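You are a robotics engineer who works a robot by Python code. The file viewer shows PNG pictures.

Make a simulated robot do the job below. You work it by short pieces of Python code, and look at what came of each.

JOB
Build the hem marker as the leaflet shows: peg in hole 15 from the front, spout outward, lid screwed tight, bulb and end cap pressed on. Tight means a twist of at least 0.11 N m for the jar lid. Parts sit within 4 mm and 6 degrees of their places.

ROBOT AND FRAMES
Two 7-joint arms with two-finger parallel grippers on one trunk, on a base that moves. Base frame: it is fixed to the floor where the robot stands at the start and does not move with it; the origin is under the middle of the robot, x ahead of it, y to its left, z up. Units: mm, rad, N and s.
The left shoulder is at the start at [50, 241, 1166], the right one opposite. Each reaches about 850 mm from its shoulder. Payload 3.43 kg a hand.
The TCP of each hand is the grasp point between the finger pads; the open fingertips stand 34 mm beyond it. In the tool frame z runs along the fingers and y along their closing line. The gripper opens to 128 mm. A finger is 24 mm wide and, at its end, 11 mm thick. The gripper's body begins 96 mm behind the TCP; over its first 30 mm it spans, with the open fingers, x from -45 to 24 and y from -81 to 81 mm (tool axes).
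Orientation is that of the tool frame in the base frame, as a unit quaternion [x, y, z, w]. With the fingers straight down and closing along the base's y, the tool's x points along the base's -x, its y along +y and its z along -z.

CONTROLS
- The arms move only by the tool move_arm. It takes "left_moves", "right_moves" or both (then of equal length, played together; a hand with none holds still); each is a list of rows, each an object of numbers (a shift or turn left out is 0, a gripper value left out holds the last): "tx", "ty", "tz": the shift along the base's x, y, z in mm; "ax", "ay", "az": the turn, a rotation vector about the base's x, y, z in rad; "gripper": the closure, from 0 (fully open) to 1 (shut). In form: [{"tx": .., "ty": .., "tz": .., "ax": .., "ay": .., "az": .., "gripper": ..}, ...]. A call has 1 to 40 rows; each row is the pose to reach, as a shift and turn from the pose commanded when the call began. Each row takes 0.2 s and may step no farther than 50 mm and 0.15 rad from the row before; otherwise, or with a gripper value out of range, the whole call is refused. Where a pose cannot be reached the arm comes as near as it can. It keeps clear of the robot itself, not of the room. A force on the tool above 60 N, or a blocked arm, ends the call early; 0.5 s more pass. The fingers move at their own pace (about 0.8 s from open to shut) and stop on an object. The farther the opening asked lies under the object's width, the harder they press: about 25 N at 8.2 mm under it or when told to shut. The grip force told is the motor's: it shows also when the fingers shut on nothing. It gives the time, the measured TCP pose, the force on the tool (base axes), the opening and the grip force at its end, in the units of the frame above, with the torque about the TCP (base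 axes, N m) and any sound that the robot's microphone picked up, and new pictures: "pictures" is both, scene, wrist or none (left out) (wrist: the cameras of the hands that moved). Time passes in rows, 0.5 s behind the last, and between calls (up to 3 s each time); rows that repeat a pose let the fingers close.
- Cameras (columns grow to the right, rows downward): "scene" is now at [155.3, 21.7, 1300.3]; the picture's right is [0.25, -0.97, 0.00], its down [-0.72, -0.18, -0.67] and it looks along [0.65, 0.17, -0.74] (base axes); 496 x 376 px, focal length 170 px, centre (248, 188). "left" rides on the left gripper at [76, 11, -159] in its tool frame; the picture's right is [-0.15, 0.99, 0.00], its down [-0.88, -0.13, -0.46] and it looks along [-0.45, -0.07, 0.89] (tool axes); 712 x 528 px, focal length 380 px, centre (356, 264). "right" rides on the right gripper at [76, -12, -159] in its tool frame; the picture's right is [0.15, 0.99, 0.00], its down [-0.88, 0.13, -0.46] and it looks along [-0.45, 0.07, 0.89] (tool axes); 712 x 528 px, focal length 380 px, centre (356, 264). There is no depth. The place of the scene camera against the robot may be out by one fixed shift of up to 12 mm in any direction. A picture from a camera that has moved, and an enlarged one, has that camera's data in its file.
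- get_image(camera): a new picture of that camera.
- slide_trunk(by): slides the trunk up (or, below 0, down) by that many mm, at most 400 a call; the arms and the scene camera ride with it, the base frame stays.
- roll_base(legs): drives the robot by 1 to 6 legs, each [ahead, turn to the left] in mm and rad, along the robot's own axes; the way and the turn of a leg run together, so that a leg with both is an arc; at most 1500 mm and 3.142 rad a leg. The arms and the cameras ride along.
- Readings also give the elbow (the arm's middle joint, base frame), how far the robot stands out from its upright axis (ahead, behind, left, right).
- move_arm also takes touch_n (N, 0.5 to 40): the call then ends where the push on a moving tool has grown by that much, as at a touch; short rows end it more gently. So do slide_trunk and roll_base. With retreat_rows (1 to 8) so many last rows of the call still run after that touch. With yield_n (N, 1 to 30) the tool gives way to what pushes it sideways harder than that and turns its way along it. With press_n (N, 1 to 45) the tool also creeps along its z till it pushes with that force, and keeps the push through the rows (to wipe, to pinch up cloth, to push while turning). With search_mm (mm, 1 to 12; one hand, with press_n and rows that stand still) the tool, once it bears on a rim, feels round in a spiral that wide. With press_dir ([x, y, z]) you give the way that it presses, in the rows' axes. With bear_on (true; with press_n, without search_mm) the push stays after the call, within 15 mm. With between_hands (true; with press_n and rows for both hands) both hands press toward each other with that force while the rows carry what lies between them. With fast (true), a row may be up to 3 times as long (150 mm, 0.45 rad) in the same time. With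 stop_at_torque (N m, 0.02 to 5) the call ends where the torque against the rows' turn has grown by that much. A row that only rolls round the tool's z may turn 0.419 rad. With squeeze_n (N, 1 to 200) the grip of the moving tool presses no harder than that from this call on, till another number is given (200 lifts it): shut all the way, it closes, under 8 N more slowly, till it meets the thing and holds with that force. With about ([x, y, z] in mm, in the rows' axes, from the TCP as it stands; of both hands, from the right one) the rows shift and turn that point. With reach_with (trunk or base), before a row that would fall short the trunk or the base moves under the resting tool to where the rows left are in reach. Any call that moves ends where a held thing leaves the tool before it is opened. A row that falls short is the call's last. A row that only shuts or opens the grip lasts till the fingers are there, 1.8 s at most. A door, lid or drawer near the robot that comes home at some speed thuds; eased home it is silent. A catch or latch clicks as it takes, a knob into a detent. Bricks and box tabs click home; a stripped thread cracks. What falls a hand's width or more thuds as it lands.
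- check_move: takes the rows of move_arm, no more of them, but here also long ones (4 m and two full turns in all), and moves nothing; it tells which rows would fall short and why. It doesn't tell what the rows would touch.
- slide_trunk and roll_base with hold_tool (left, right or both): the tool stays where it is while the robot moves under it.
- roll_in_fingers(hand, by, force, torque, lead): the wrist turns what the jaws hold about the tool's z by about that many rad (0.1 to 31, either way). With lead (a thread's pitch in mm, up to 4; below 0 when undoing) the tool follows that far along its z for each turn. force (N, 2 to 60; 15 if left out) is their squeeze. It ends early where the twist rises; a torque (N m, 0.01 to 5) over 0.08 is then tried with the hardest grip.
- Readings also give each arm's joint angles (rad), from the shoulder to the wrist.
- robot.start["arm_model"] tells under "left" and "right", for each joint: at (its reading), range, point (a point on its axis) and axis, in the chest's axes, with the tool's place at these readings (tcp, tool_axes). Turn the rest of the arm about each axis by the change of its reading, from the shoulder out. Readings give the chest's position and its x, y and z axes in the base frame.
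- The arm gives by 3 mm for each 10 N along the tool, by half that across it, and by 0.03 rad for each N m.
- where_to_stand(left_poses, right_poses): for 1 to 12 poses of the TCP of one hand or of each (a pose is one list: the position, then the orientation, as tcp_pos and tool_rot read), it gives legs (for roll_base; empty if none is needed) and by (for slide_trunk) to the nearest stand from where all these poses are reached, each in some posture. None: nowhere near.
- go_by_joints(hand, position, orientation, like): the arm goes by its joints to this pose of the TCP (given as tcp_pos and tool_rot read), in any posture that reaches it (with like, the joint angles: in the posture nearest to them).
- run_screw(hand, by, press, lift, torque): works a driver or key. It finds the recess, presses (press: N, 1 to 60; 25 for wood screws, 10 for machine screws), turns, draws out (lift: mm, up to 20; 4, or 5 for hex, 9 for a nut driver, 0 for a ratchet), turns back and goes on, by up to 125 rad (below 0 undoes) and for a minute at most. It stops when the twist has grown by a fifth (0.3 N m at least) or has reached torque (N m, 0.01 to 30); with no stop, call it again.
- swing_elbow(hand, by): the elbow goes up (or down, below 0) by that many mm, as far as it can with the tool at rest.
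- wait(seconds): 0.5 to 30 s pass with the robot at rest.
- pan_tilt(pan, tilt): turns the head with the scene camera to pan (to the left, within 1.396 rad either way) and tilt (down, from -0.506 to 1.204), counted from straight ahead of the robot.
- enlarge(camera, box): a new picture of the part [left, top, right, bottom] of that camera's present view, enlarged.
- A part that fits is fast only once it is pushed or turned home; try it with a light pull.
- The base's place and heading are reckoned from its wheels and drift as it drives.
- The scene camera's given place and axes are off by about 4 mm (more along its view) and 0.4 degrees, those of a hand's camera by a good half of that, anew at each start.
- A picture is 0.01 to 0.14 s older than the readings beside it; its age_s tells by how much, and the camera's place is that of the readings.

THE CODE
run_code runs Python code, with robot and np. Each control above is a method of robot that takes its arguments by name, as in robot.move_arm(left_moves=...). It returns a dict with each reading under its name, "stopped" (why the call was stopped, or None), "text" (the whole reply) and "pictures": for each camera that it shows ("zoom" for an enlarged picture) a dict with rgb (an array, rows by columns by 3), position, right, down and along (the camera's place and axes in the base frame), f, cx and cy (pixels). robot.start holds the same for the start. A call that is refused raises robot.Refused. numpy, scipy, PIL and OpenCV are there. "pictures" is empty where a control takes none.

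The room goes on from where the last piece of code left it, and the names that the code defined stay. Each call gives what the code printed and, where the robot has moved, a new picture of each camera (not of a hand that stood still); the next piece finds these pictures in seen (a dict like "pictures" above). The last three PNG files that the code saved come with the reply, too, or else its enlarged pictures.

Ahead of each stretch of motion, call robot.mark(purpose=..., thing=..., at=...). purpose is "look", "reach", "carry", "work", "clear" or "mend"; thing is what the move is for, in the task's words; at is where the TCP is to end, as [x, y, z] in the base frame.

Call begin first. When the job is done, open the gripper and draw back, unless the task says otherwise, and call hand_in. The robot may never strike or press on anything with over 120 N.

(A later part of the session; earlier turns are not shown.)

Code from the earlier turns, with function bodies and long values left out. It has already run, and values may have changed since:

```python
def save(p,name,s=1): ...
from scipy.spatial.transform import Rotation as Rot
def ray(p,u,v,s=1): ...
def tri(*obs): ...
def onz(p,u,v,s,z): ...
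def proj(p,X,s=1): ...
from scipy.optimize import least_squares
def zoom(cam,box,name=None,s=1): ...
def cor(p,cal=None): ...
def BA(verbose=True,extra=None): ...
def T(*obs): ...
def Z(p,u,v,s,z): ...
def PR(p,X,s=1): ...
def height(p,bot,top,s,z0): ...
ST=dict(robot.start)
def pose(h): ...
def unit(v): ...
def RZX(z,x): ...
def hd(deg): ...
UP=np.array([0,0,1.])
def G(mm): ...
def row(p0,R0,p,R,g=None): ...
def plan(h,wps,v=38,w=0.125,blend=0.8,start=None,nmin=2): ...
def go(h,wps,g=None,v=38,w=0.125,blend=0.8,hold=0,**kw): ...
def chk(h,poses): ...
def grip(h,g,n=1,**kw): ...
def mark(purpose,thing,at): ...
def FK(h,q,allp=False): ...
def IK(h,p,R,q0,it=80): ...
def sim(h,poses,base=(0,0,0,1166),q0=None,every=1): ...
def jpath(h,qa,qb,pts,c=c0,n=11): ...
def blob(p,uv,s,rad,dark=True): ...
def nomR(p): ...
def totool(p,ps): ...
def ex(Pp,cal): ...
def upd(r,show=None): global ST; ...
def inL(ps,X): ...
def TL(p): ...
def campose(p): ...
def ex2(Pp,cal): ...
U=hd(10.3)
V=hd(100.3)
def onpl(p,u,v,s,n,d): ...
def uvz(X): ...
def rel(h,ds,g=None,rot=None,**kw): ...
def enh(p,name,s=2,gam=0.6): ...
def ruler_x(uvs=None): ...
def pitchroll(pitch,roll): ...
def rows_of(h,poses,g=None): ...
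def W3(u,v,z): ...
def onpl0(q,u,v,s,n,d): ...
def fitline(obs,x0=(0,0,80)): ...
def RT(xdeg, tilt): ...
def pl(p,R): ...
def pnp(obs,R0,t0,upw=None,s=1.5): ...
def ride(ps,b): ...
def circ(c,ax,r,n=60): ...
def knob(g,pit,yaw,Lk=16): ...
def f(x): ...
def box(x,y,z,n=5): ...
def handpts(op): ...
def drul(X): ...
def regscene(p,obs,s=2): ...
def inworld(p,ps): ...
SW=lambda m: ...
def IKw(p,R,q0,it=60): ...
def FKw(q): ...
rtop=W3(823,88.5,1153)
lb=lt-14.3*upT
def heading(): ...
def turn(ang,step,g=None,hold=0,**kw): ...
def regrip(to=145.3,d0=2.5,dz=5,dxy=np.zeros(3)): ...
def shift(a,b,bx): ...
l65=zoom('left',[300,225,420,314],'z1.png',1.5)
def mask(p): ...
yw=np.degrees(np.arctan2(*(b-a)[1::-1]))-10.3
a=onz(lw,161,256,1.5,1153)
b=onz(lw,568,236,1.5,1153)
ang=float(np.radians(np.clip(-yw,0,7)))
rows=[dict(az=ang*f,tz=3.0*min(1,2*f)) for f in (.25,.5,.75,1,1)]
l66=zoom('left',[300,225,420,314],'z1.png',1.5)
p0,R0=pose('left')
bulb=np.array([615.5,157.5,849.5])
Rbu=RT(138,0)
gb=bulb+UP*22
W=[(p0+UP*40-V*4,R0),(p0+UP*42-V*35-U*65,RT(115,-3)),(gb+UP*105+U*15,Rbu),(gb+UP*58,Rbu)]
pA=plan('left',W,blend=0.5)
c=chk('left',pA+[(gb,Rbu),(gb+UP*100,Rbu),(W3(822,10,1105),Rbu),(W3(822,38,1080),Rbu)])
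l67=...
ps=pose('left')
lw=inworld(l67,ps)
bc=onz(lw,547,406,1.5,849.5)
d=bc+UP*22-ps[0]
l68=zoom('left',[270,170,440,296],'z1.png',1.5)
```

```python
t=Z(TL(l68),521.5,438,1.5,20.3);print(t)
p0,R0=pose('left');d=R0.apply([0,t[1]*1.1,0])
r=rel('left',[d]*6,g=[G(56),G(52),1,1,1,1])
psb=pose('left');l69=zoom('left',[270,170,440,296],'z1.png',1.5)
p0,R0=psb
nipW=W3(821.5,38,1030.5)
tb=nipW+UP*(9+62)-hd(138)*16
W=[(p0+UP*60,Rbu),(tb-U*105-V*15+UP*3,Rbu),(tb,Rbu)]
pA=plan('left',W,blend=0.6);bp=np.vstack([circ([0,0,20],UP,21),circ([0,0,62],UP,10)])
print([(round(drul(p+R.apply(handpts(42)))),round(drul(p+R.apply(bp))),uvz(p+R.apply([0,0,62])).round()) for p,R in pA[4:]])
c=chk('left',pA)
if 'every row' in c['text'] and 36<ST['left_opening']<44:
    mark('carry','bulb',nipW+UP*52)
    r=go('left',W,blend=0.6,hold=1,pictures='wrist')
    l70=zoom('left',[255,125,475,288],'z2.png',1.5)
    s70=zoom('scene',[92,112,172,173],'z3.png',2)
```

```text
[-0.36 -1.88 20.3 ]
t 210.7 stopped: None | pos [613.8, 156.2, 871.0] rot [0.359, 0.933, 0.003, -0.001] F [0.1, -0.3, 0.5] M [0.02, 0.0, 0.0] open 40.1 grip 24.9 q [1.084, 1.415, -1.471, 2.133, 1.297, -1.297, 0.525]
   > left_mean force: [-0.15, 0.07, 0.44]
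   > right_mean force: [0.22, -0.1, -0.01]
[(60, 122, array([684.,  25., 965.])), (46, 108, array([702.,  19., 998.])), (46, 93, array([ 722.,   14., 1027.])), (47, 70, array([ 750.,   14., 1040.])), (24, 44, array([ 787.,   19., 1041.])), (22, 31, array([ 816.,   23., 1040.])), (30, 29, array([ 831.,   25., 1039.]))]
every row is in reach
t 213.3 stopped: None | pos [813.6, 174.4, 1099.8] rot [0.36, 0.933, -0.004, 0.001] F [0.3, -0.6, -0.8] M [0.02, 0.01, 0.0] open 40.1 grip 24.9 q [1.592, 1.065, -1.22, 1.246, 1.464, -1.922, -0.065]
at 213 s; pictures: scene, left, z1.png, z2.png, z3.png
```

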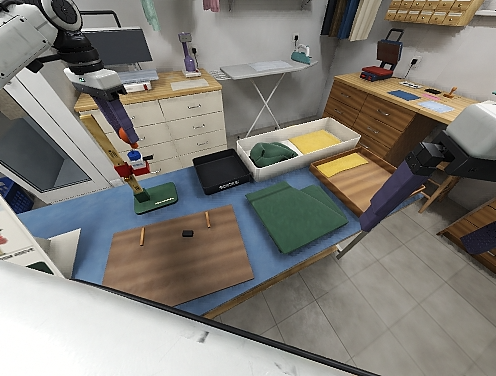

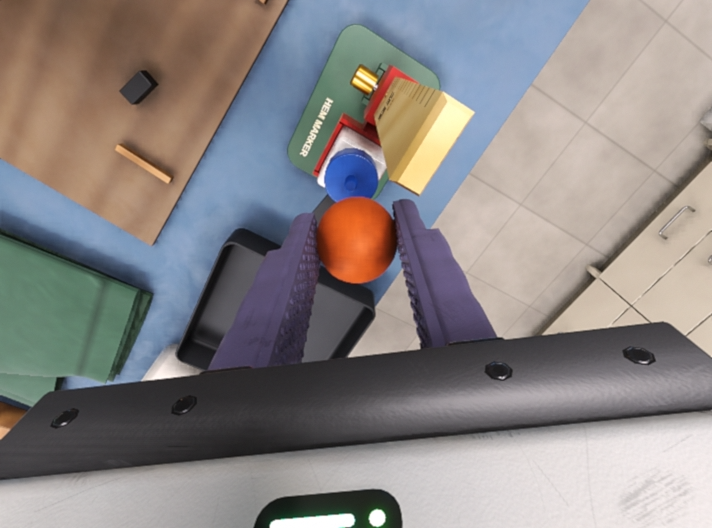

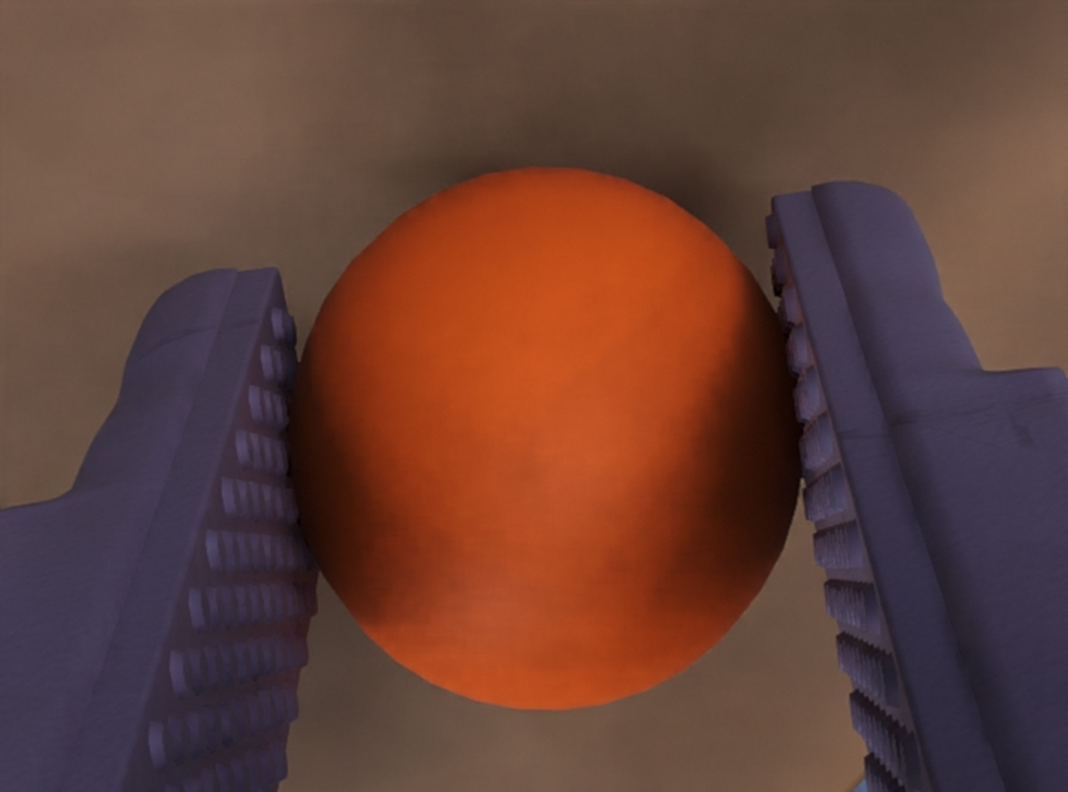

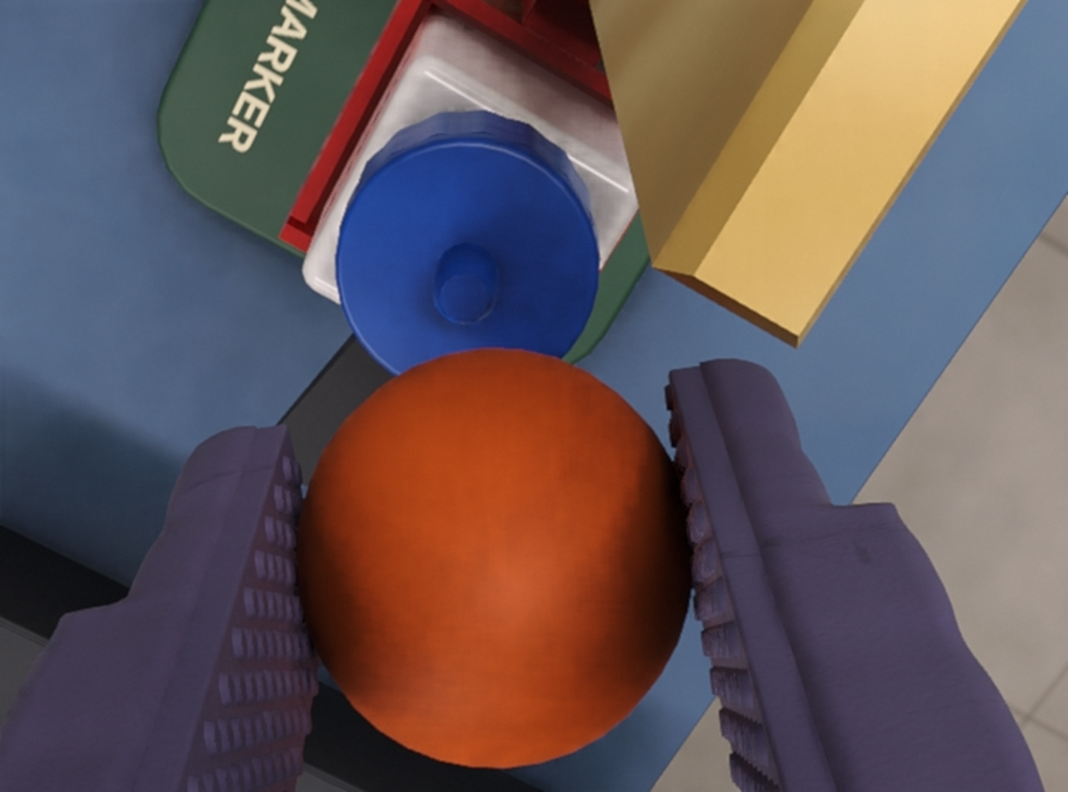

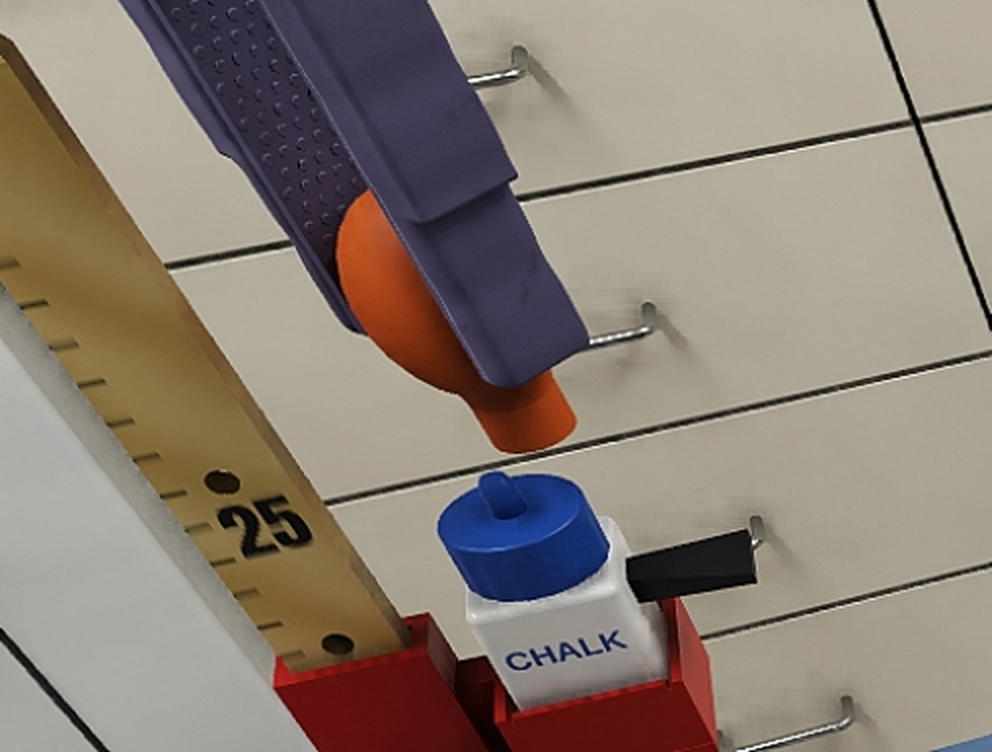

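```python
ps=pose('left');lw=inworld(l70,ps)
for z in (1018,1020,1022): print(uvz(onz(lw,467,269,1.5,z)),np.linalg.norm(onz(lw,335,268,1.5,z)-onz(lw,600,268,1.5,z)),uvz(onz(lw,463,297,1.5,z+10.5)))
upB=psb[1].inv().apply(UP);bcT=Z(TL(l69),546,438,1.5,20.3);bb=bcT-42*upB;print(bcT,bb)
BB=ps[0]+ps[1].apply(bb);nip=onz(lw,463,297,1.5,1030.3)
q,d,e=regscene(s70,[((495,479),nip),((512,509),onz(lw,467,269,1.5,1019.8))]);print(d,e)
cc=proj(q,circ(BB,UP,10),2);print('pred bulb mouth',proj(q,BB,2),cc[:,0].max(),cc[:,1].max(),'seen 577 454')
cc=proj(q,ps[0]+ps[1].apply([[12,20.5,34],[12,-20.5,34]]),2);print(cc)
Rb2=Rot.align_vectors([UP],[ps[1].apply(upB)])[0]*ps[1]
tg=nip-Rb2.apply(bb);print(uvz(nip-BB))
poses=[(ps[0]+(tg+UP*4-ps[0])*f,Rb2) for f in (.3,.7,.95)]+[(tg+UP*3.5,Rb2)]*2
r=upd(robot.move_arm(left_moves=rows_of('left',poses)),'left')
l71=zoom('left',[255,125,475,288],'z1.png',1.5)
s71=zoom('scene',[110,132,160,170],'z2.png',2)
```

```text
[ 821.73   35.73 1018.  ] 34.41070183517152 [ 821.85   34.91 1028.5 ]
[ 821.51   36.21 1020.  ] 34.120731207390186 [ 821.62   35.42 1030.5 ]
[ 821.29   36.69 1022.  ] 33.83076057960876 [ 821.39   35.93 1032.5 ]
[-0.64  0.06 20.3 ] [-0.81 -0.14 62.3 ]
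[ 0.1  -5.85 -2.3 ] 1.334865672904641
pred bulb mouth [525.79 420.48] 568.8180631250179 443.5835384610099 seen 577 454
[[364.42 325.91]
 [477.22 369.18]]
[-10.26  10.47  -7.21]
t 214.6 stopped: None | pos [802.1, 181.4, 1096.2] rot [0.359, 0.933, 0.004, -0.003] F [-0.1, 0.8, -0.1] M [0.01, -0.01, -0.03] open 40.1 grip 25.2 q [1.578, 1.105, -1.216, 1.319, 1.471, -1.929, -0.033]
at 215 s; pictures: scene, left, z1.png, z2.png
```

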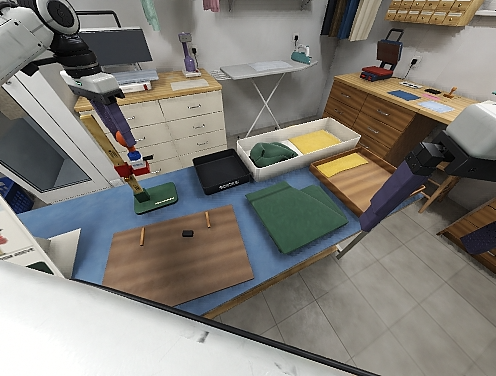

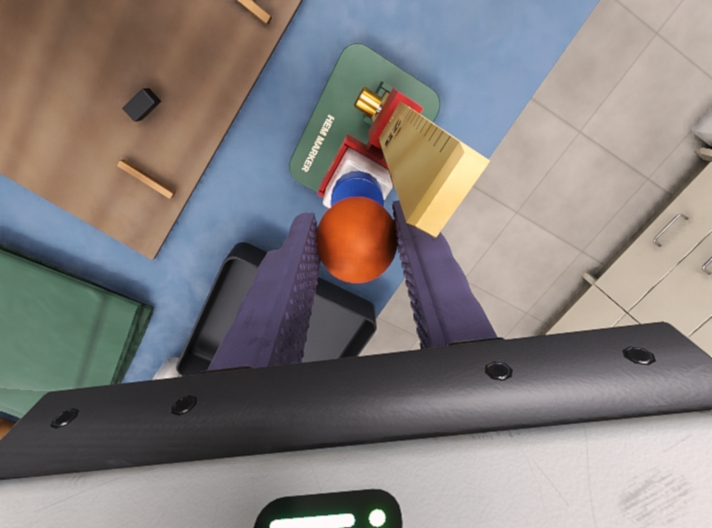

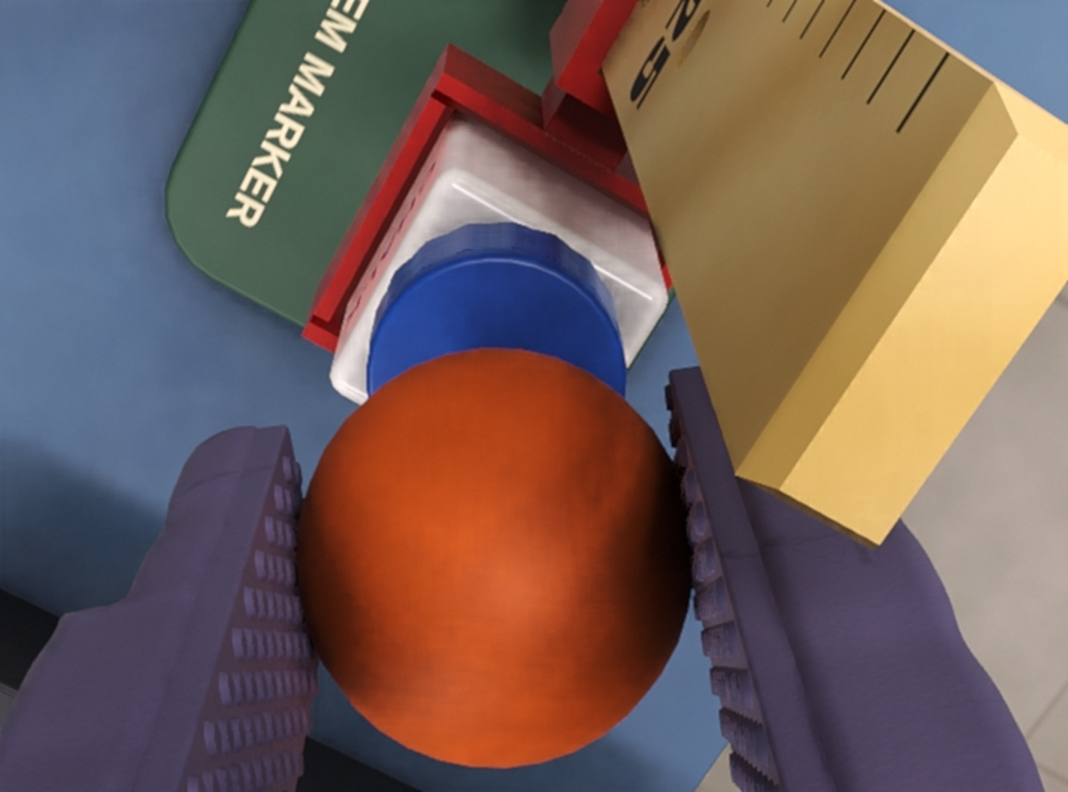

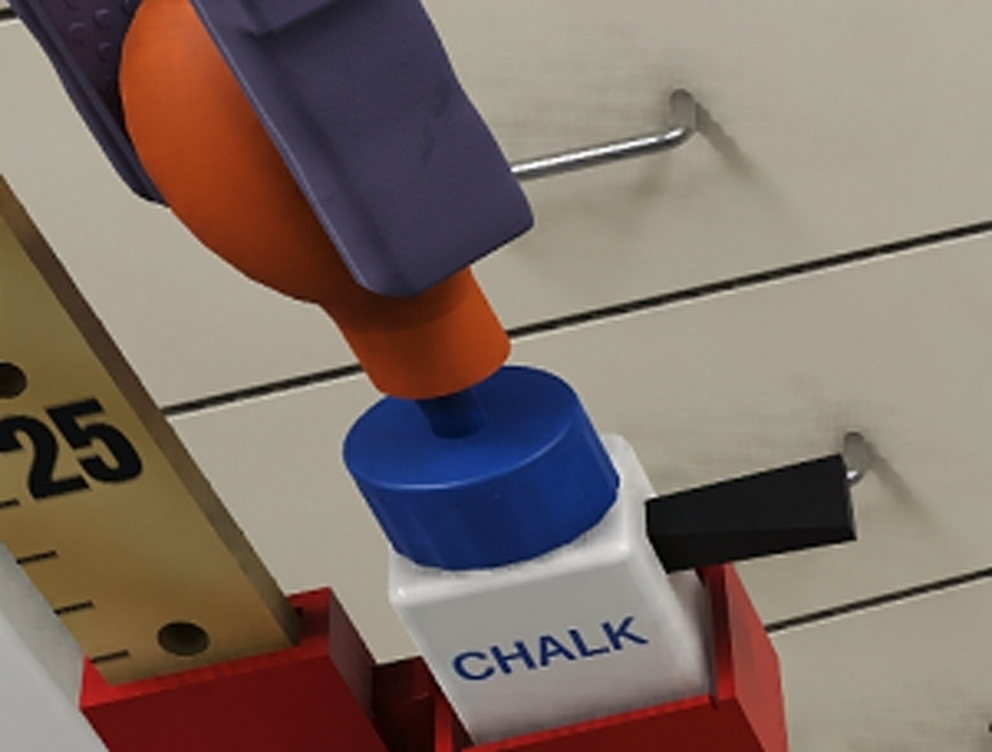

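```python
ps=pose('left');lw=inworld(l71,ps)
def fitcirc(q,pts,s,r,z,x0):
    def f(x):
        X=np.array([onz(q,*uv,s,z) for uv in pts]);return np.linalg.norm(X[:,:2]-x[:2],axis=1)-r
    s_=least_squares(f,x0[:2]);return np.r_[s_.x,z],np.abs(s_.fun).max()
lc,e=fitcirc(lw,[(367,390),(380,325),(420,280),(500,254),(570,277),(612,325),(627,385)],1.5,17,1020,nip);print('lid',uvz(lc),e)
BB=ps[0]+ps[1].apply(bb);print('mouth by hand',uvz(BB))
q,d,e=regscene(s71,[((462,425),lc)]);print(d)
for z in (1031,1032,1033,1034):
    m,e=fitcirc(q,[(375,383),(395,395),(425,399),(460,394),(490,378),(506,362),(511,348)],2,10,z,BB);print(z,uvz(m),e)
print(proj(q,ps[0]+ps[1].apply([[12,20.5,34],[12,-20.5,34]]),2))
s72=zoom('scene',[122,142,146,160]);enh(s72,'z1.png',gam=.7)
```

```text
lid [ 821.93   35.9  1020.  ] 0.1500555709032696
mouth by hand [ 821.93   34.96 1033.9 ]
[ 1.13 -5.94 -2.57]
1031 [ 822.49   33.46 1031.  ] 0.5675566544810362
1032 [ 820.78   33.01 1032.  ] 0.5758943385170898
1033 [ 819.07   32.57 1033.  ] 0.5843188943093782
1034 [ 817.36   32.13 1034.  ] 0.5928260221594552
[[160.96 196.53]
 [345.26 271.47]]
at 215 s; pictures: z1.png
```

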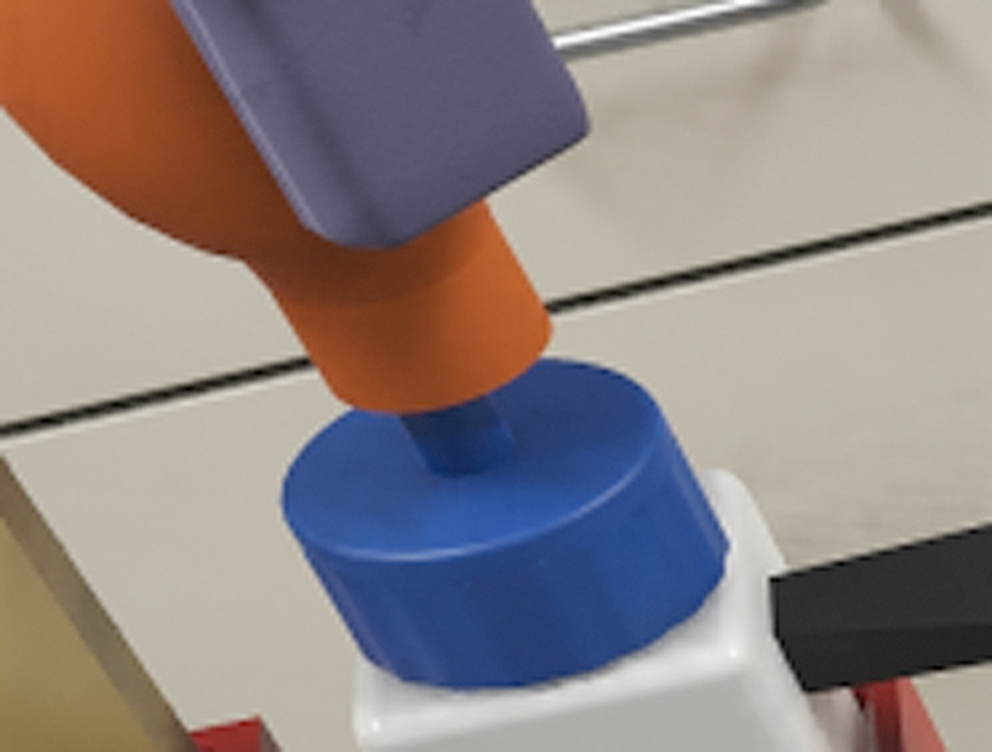

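```python
mark('work','bulb',pose('left')[0]-UP*12)
z0=pose('left')[0][2]
r=rel('left',[V*1.4-U*0.3-UP*z for z in (0,0.5,2,3.5,5,7,9,11,13,15,17,19)],touch_n=8,pictures='wrist')
print(uvz(pose('left')[0]),pose('left')[0][2]-z0,uvz(ST['left_ft_force']),uvz(ST['left_moment']))
s73=zoom('scene',[110,132,160,170]);enh(s73,'z1.png',gam=.8)
```

```text
t 217.5 stopped: stopped in row 12 (left hand): the force on the tool changed by as much as was asked; the commanded pose now lies on the row's line, as far along as the tool got | pos [801.1, 184.4, 1084.9] rot [0.359, 0.933, 0.007, -0.003] F [0.7, 1.0, 3.8] M [0.19, -0.04, 0.01] open 40.1 grip 24.8 q [1.55, 1.117, -1.215, 1.339, 1.468, -1.908, -0.028]
   > heard: snap
[ 821.16   38.19 1084.9 ] -11.299999999999955 [0.87 0.86 3.8 ] [ 0.18 -0.07  0.01]
at 217 s; pictures: scene, left, z1.png
```

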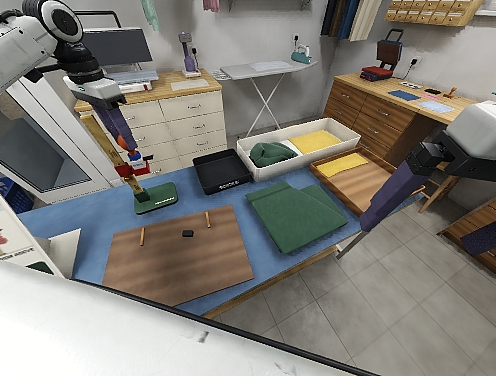

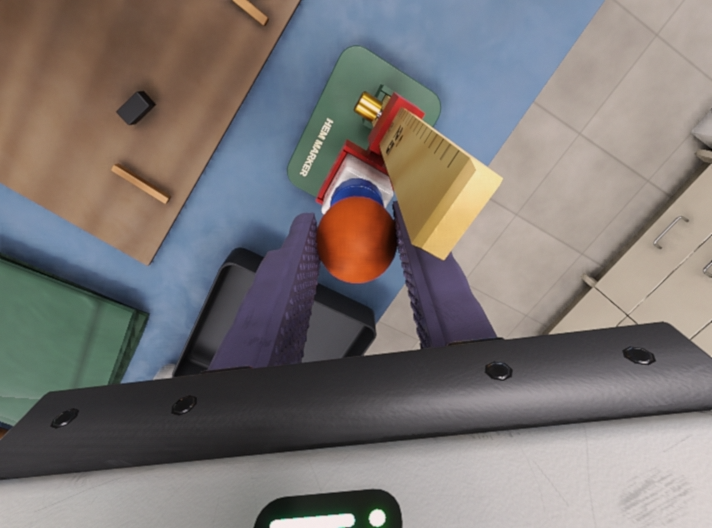

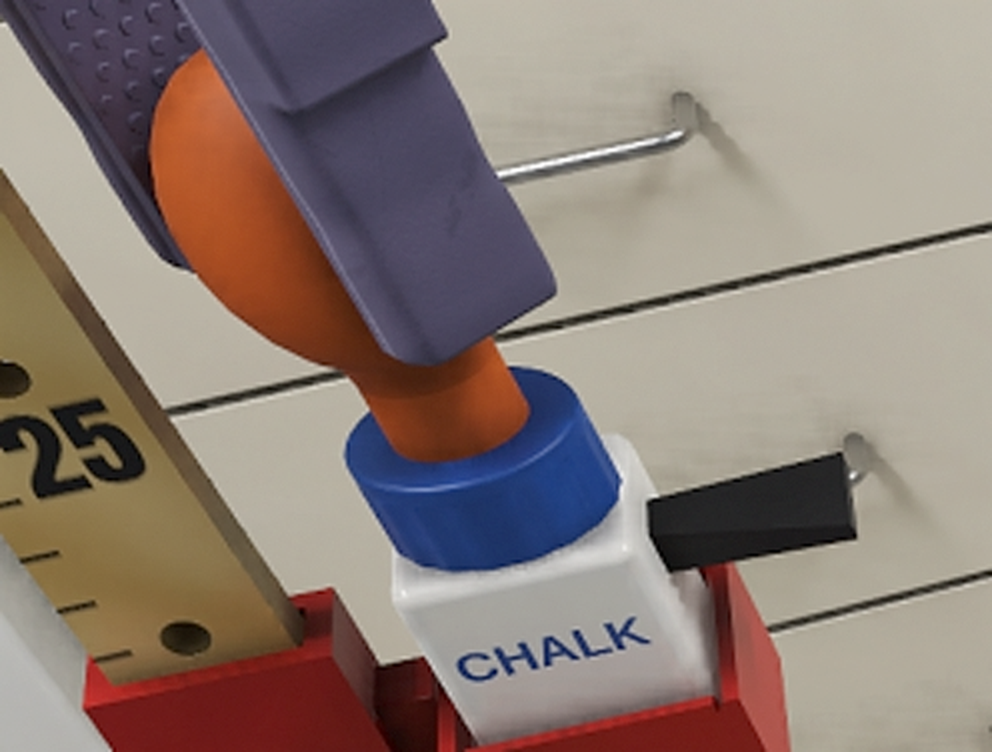

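```python
r=rel('left',[UP*z for z in (2,4,5.5,5.5)])
s74=zoom('scene',[110,132,160,170]);enh(s74,'z1.png',gam=.8)
sh_j=shift(s73,s74,(440,560,660,670));sh_b=shift(s73,s74,(150,150,330,380));print('jar',sh_j,'bulb',sh_b)
r=rel('left',[-UP*z for z in (1.5,3,4.5,6,7.5,9)],touch_n=4,pictures='wrist')
s75=zoom('scene',[110,132,160,170]);enh(s75,'z2.png',gam=.8)
print('jar',shift(s73,s75,(440,560,660,670)),'bulb',shift(s73,s75,(150,150,330,380)))
```

```text
t 218.3 stopped: None | pos [801.4, 183.2, 1088.1] rot [0.359, 0.933, 0.005, -0.002] F [0.3, 0.3, -0.6] M [-0.03, 0.01, 0.01] open 40.1 grip 24.6 q [1.555, 1.119, -1.21, 1.333, 1.471, -1.916, -0.035]
jar [-18.75 -16.75] bulb [-20.   -16.75]
t 219.9 stopped: stopped in row 6 (left hand): the force on the tool changed by as much as was asked; the commanded pose now lies on the row's line, as far along as the tool got | pos [802.1, 183.3, 1085.8] rot [0.36, 0.933, 0.006, -0.002] F [0.4, 0.2, 1.1] M [0.07, -0.04, -0.02] open 40.1 grip 25.3 q [1.546, 1.121, -1.208, 1.342, 1.47, -1.908, -0.028]
jar [-2.25  1.  ] bulb [-4.5   0.25]
at 220 s; pictures: scene, z1.png, z2.png
```

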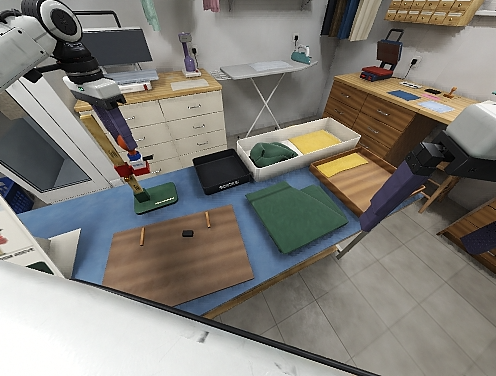

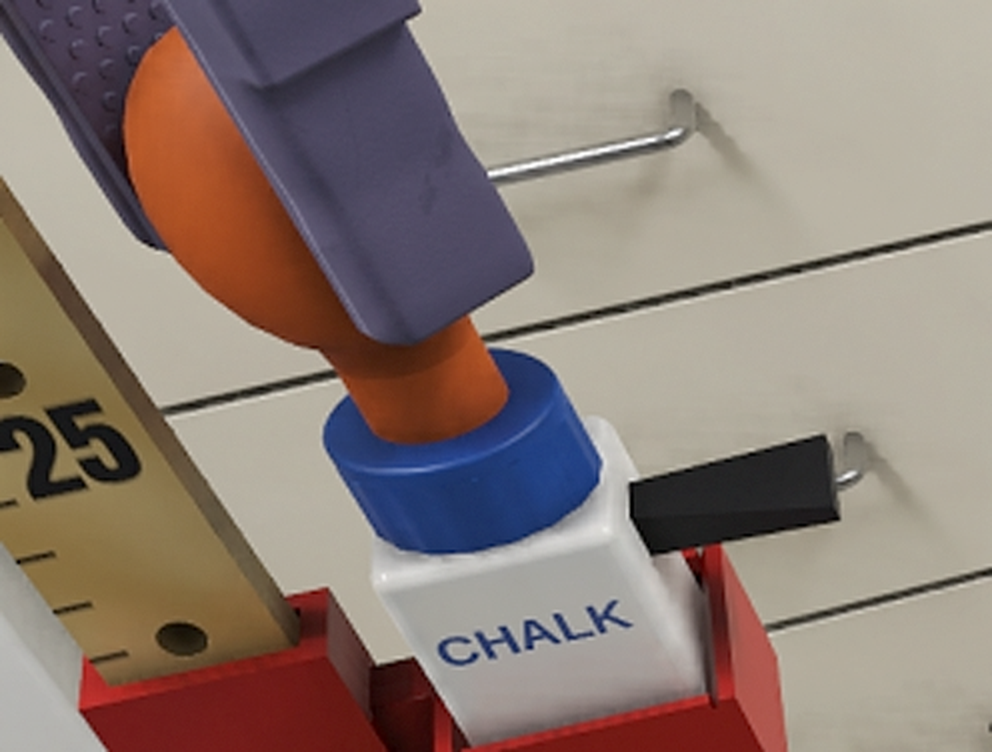

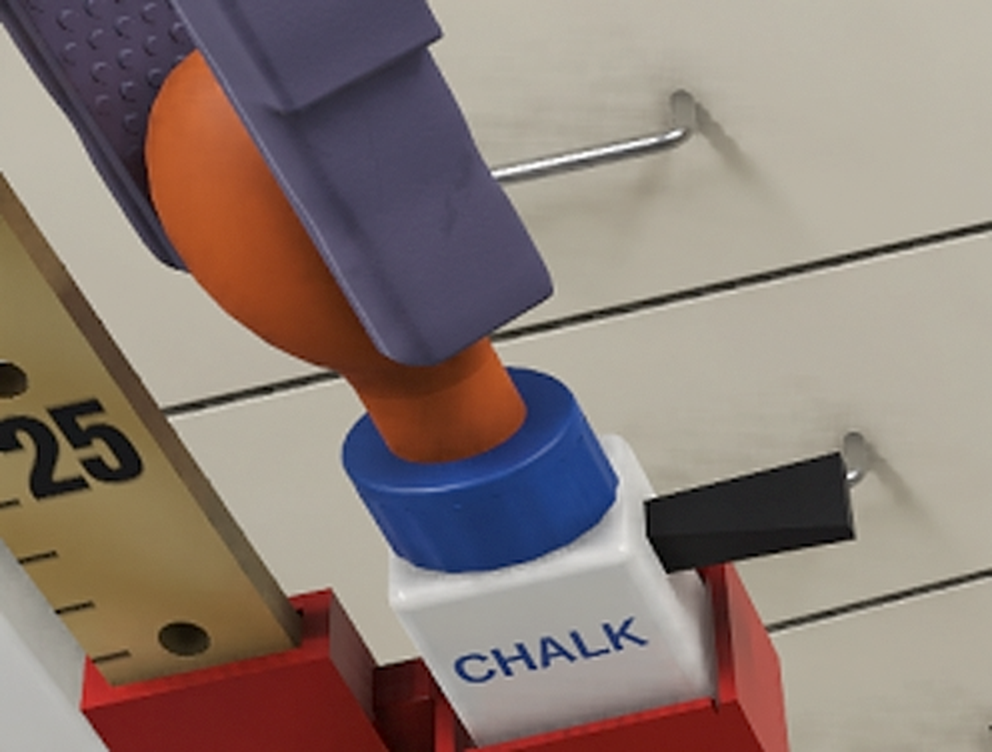

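```python
p0,R0=pose('left')
mark('clear','bulb',p0+UP*55-V*10)
r=grip('left',G(56))
p0,R0=pose('left')
cap=np.array([600.5,74,808.]);Rk=RT(75.5,15);Rk1=RT(100.3,15)
gk=cap+UP*5.5-Rk.apply([0,0,34])
W=[(p0+UP*58,R0),(p0+UP*58-V*35-U*70,RT(120,3)),(gk+UP*120+U*25,RT(80,14)),(gk+UP*42,Rk)]
pA=plan('left',W,blend=0.45)
bcw=W3(821.5,37,1062)
def dbulb(X):
    d=(X-bcw)/[21,21,27.5];return (np.linalg.norm(d,axis=1).min()-1)*21
print([(round(drul(p+R.apply(handpts(56)))),round(dbulb(p+R.apply(handpts(56))))) for p,R in pA])
tk=rtop+UP*(14+5.5)-Rk1.apply([0,0,34])
pB=plan('left',[(gk+UP*60,Rk),(tk-U*100-V*10+UP*5,Rk1),(tk,Rk1)],start=(gk,Rk))
c=chk('left',pA+[(gk,Rk)]+pB)
if 'every row' in c['text'] and ST['left_opening']>50:
    mark('reach','end cap',gk)
    ps_=pA+[pA[-1]]
    r=upd(robot.move_arm(left_moves=rows_of('left',ps_,[G(56) if i<6 else G(36) for i in range(len(ps_))])),'left')
    l76=zoom('left',[275,120,435,239]);enh(l76,'z1.png',1.5,.7)
```

```text
t 220.7 stopped: None | pos [802.0, 183.2, 1085.8] rot [0.36, 0.933, 0.006, -0.002] F [-0.5, 0.4, 0.1] M [0.04, 0.0, 0.0] open 55.8 grip 0.1 q [1.546, 1.121, -1.208, 1.344, 1.47, -1.908, -0.028]
   > left_mean force: [0.27, -0.06, 0.3]
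   > right_mean force: [0.09, 0.21, -0.03]
[(15, 7), (14, 18), (17, 16), (35, 17), (57, 24), (59, 35), (54, 54), (67, 57), (81, 57), (100, 69), (104, 82), (110, 90), (115, 100), (117, 106)]
every row is in reach
t 224.2 stopped: None | pos [604.1, 81.4, 888.0] rot [0.784, 0.606, -0.102, 0.08] F [-0.1, -0.7, 0.0] M [0.0, 0.02, 0.03] open 36.4 grip 0.0 q [1.19, 1.368, -1.541, 2.124, 1.468, -1.101, -0.583]
at 224 s; pictures: scene, left, z1.png
```

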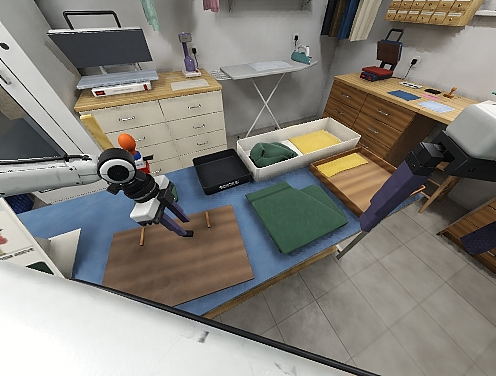

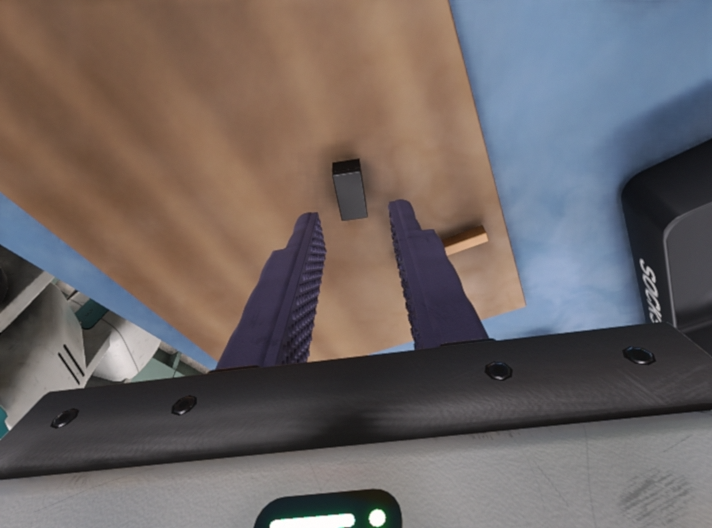

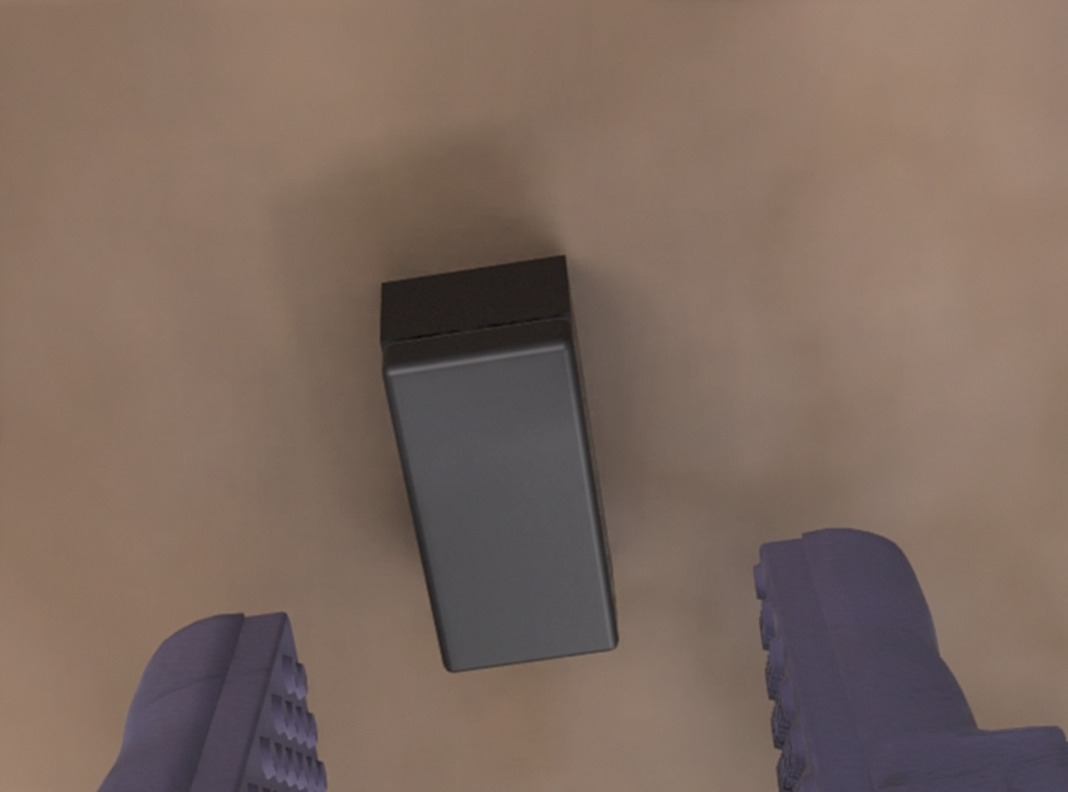

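```python
p0,R0=pose('left')
KM=[(16.3,8.3,0),(16.3,-8.3,0),(16,8,14.7),(16,-8,14.7),(-16,-8,14.7),(-16,8,14.7)]
uvs=[(382,283),(565,255),(385,372),(572,343),(619,649),(447,673)]
t,R,res=pnp([(l76,a,b) for a,b in zip(uvs,KM)],R0.inv()*Rot.from_euler('z',75.5,degrees=True),[10,0,80],(R0.inv().apply(UP),0.003));print(res)
Xw=p0+R0.apply(t);Rw=R0*R;print(Xw,Rw.as_euler('zyx',degrees=True))
lw=inworld(l76,(p0,R0));cs=[onz(lw,*uv,1.5,822.4) for uv in uvs[2:]];print(cs,np.mean(cs,0))
cap=np.r_[np.mean(cs,0)[:2],808];Rk=RT(Rw.as_euler('zyx',degrees=True)[0],15)
gk=cap+UP*6-Rk.apply([0,0,34]);d=gk-p0;print(d)
r=rel('left',[d*[.7,.7,.25],d*[1,1,.6],d*[1,1,.85],d*[1,1,.96],d,d],rot=(Rk*R0.inv()).as_rotvec(),pictures='wrist')
l77=zoom('left',[275,165,435,284]);enh(l77,'z1.png',1.5,.7)
```

```text
[ 0.04  0.95  0.49  0.86 -0.2  -1.33 -0.42 -0.99 -0.34  0.3   0.47  0.37 -0.47  0.06  0.13]
[600.2   74.65 810.6 ] [75.79 -0.01  0.08]
[array([595.58,  90.37, 822.4 ]), array([611.41,  86.44, 822.4 ]), array([603.56,  55.28, 822.4 ]), array([587.66,  59.36, 822.4 ])] [599.55  72.86 822.4 ]
[ -2.39  -0.01 -41.16]
t 225.6 stopped: None | pos [600.1, 82.2, 847.2] rot [0.782, 0.609, -0.107, 0.082] F [-0.2, 0.0, 0.0] M [0.0, -0.01, 0.03] open 36.4 grip 0.0 q [1.107, 1.339, -1.581, 2.079, 1.395, -0.995, -0.579]
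at 226 s; pictures: scene, left, z1.png
```

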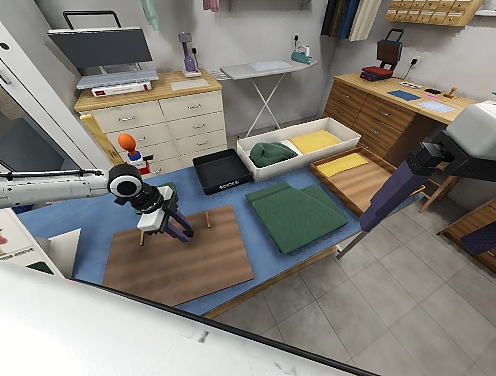

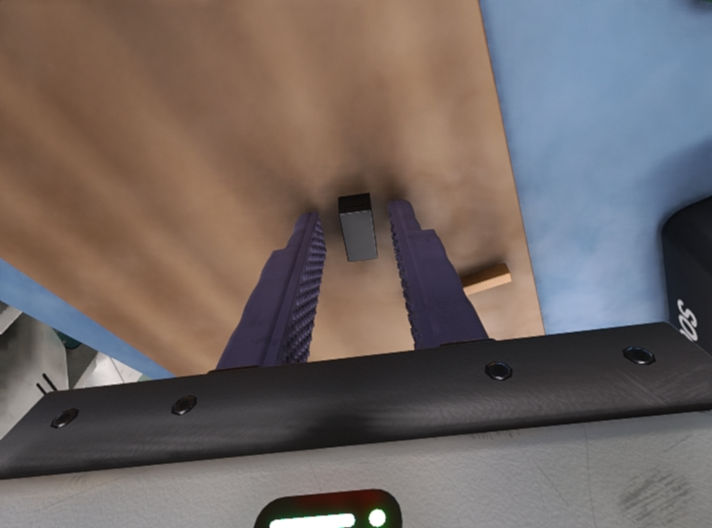

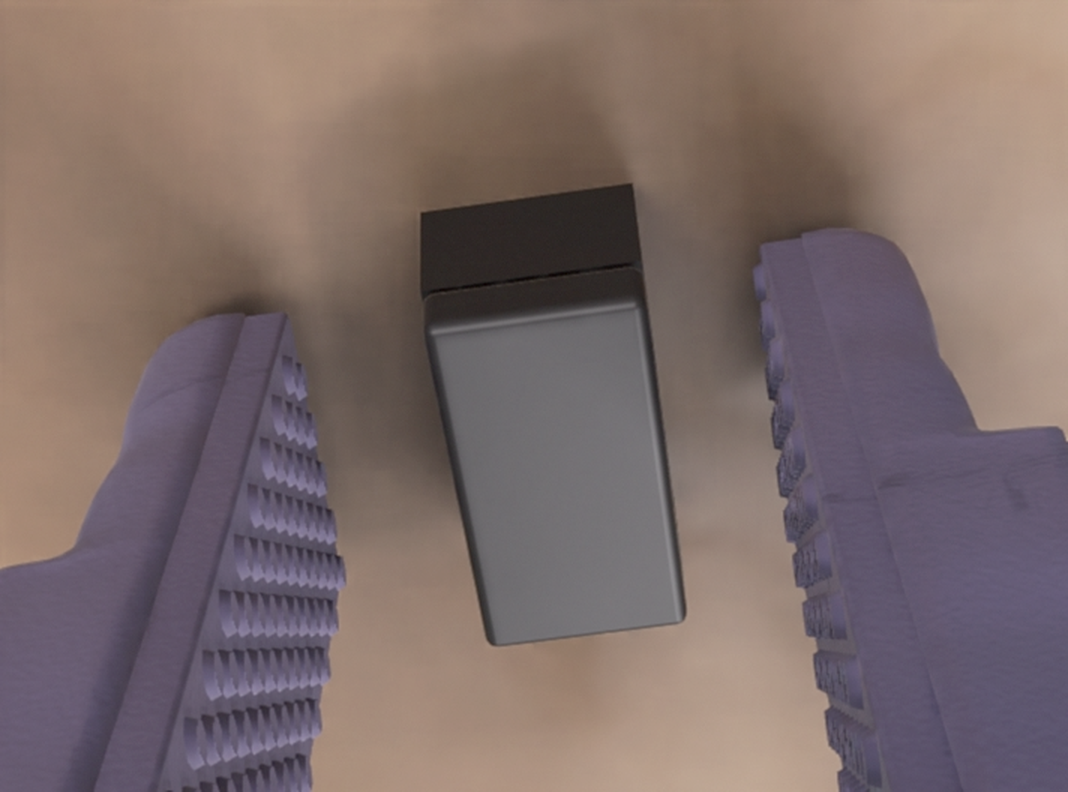

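```python
r=grip('left',1.0)
psk=pose('left');l78=zoom('left',[275,165,435,284]);enh(l78,'z1.png',1.5,.7)
p0,R0=psk
rtop=W3(822,86.5,1153)
tk=rtop+UP*(12+6)-Rk1.apply([0,0,34])
W=[(p0+UP*55,R0),(tk-U*90-V*5+UP*8,Rk1),(tk,Rk1)]
pA=plan('left',W,blend=0.6)
print([(round(drul(p+R.apply(handpts(17)))),round(dbulb(p+R.apply(handpts(17)))),round((p+R.apply([0,0,40]))[2])) for p,R in pA])
c=chk('left',pA+[(tk-UP*25,Rk1)])
if 'every row' in c['text'] and 13<ST['left_opening']<18:
    mark('carry','end cap',tk-UP*22)
    r=go('left',W,blend=0.6,hold=1,pictures='wrist')
    l79=zoom('left',[255,110,475,273]);enh(l79,'z2.png',1.5,.8)
    s79=zoom('scene',[52,88,122,141]);enh(s79,'z3.png',2,.7)
```

```text
t 226.3 stopped: None | pos [600.1, 82.2, 847.1] rot [0.782, 0.609, -0.107, 0.082] F [0.3, -0.2, 0.2] M [0.02, -0.02, 0.01] open 16.2 grip 24.9 q [1.105, 1.339, -1.581, 2.079, 1.395, -0.995, -0.579]
   > left_mean force: [-0.1, 0.18, -0.03]
   > right_mean force: [-0.05, 0.16, 0.08]
[(118, 112, 828), (116, 101, 864), (112, 86, 896), (99, 76, 928), (82, 66, 960), (67, 64, 992), (57, 73, 1024), (53, 90, 1055), (68, 81, 1087), (80, 80, 1119), (67, 84, 1149), (48, 85, 1168), (22, 76, 1169), (16, 73, 1166), (15, 73, 1165)]
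every row is in reach
t 229.9 stopped: None | pos [789.8, 242.4, 1207.2] rot [0.635, 0.762, -0.082, 0.097] F [-0.3, -0.5, -0.1] M [0.01, -0.02, -0.01] open 16.2 grip 24.7 q [1.941, 1.243, -1.335, 1.182, 1.682, -2.004, -0.853]
at 230 s; pictures: scene, left, z1.png, z2.png, z3.png
```

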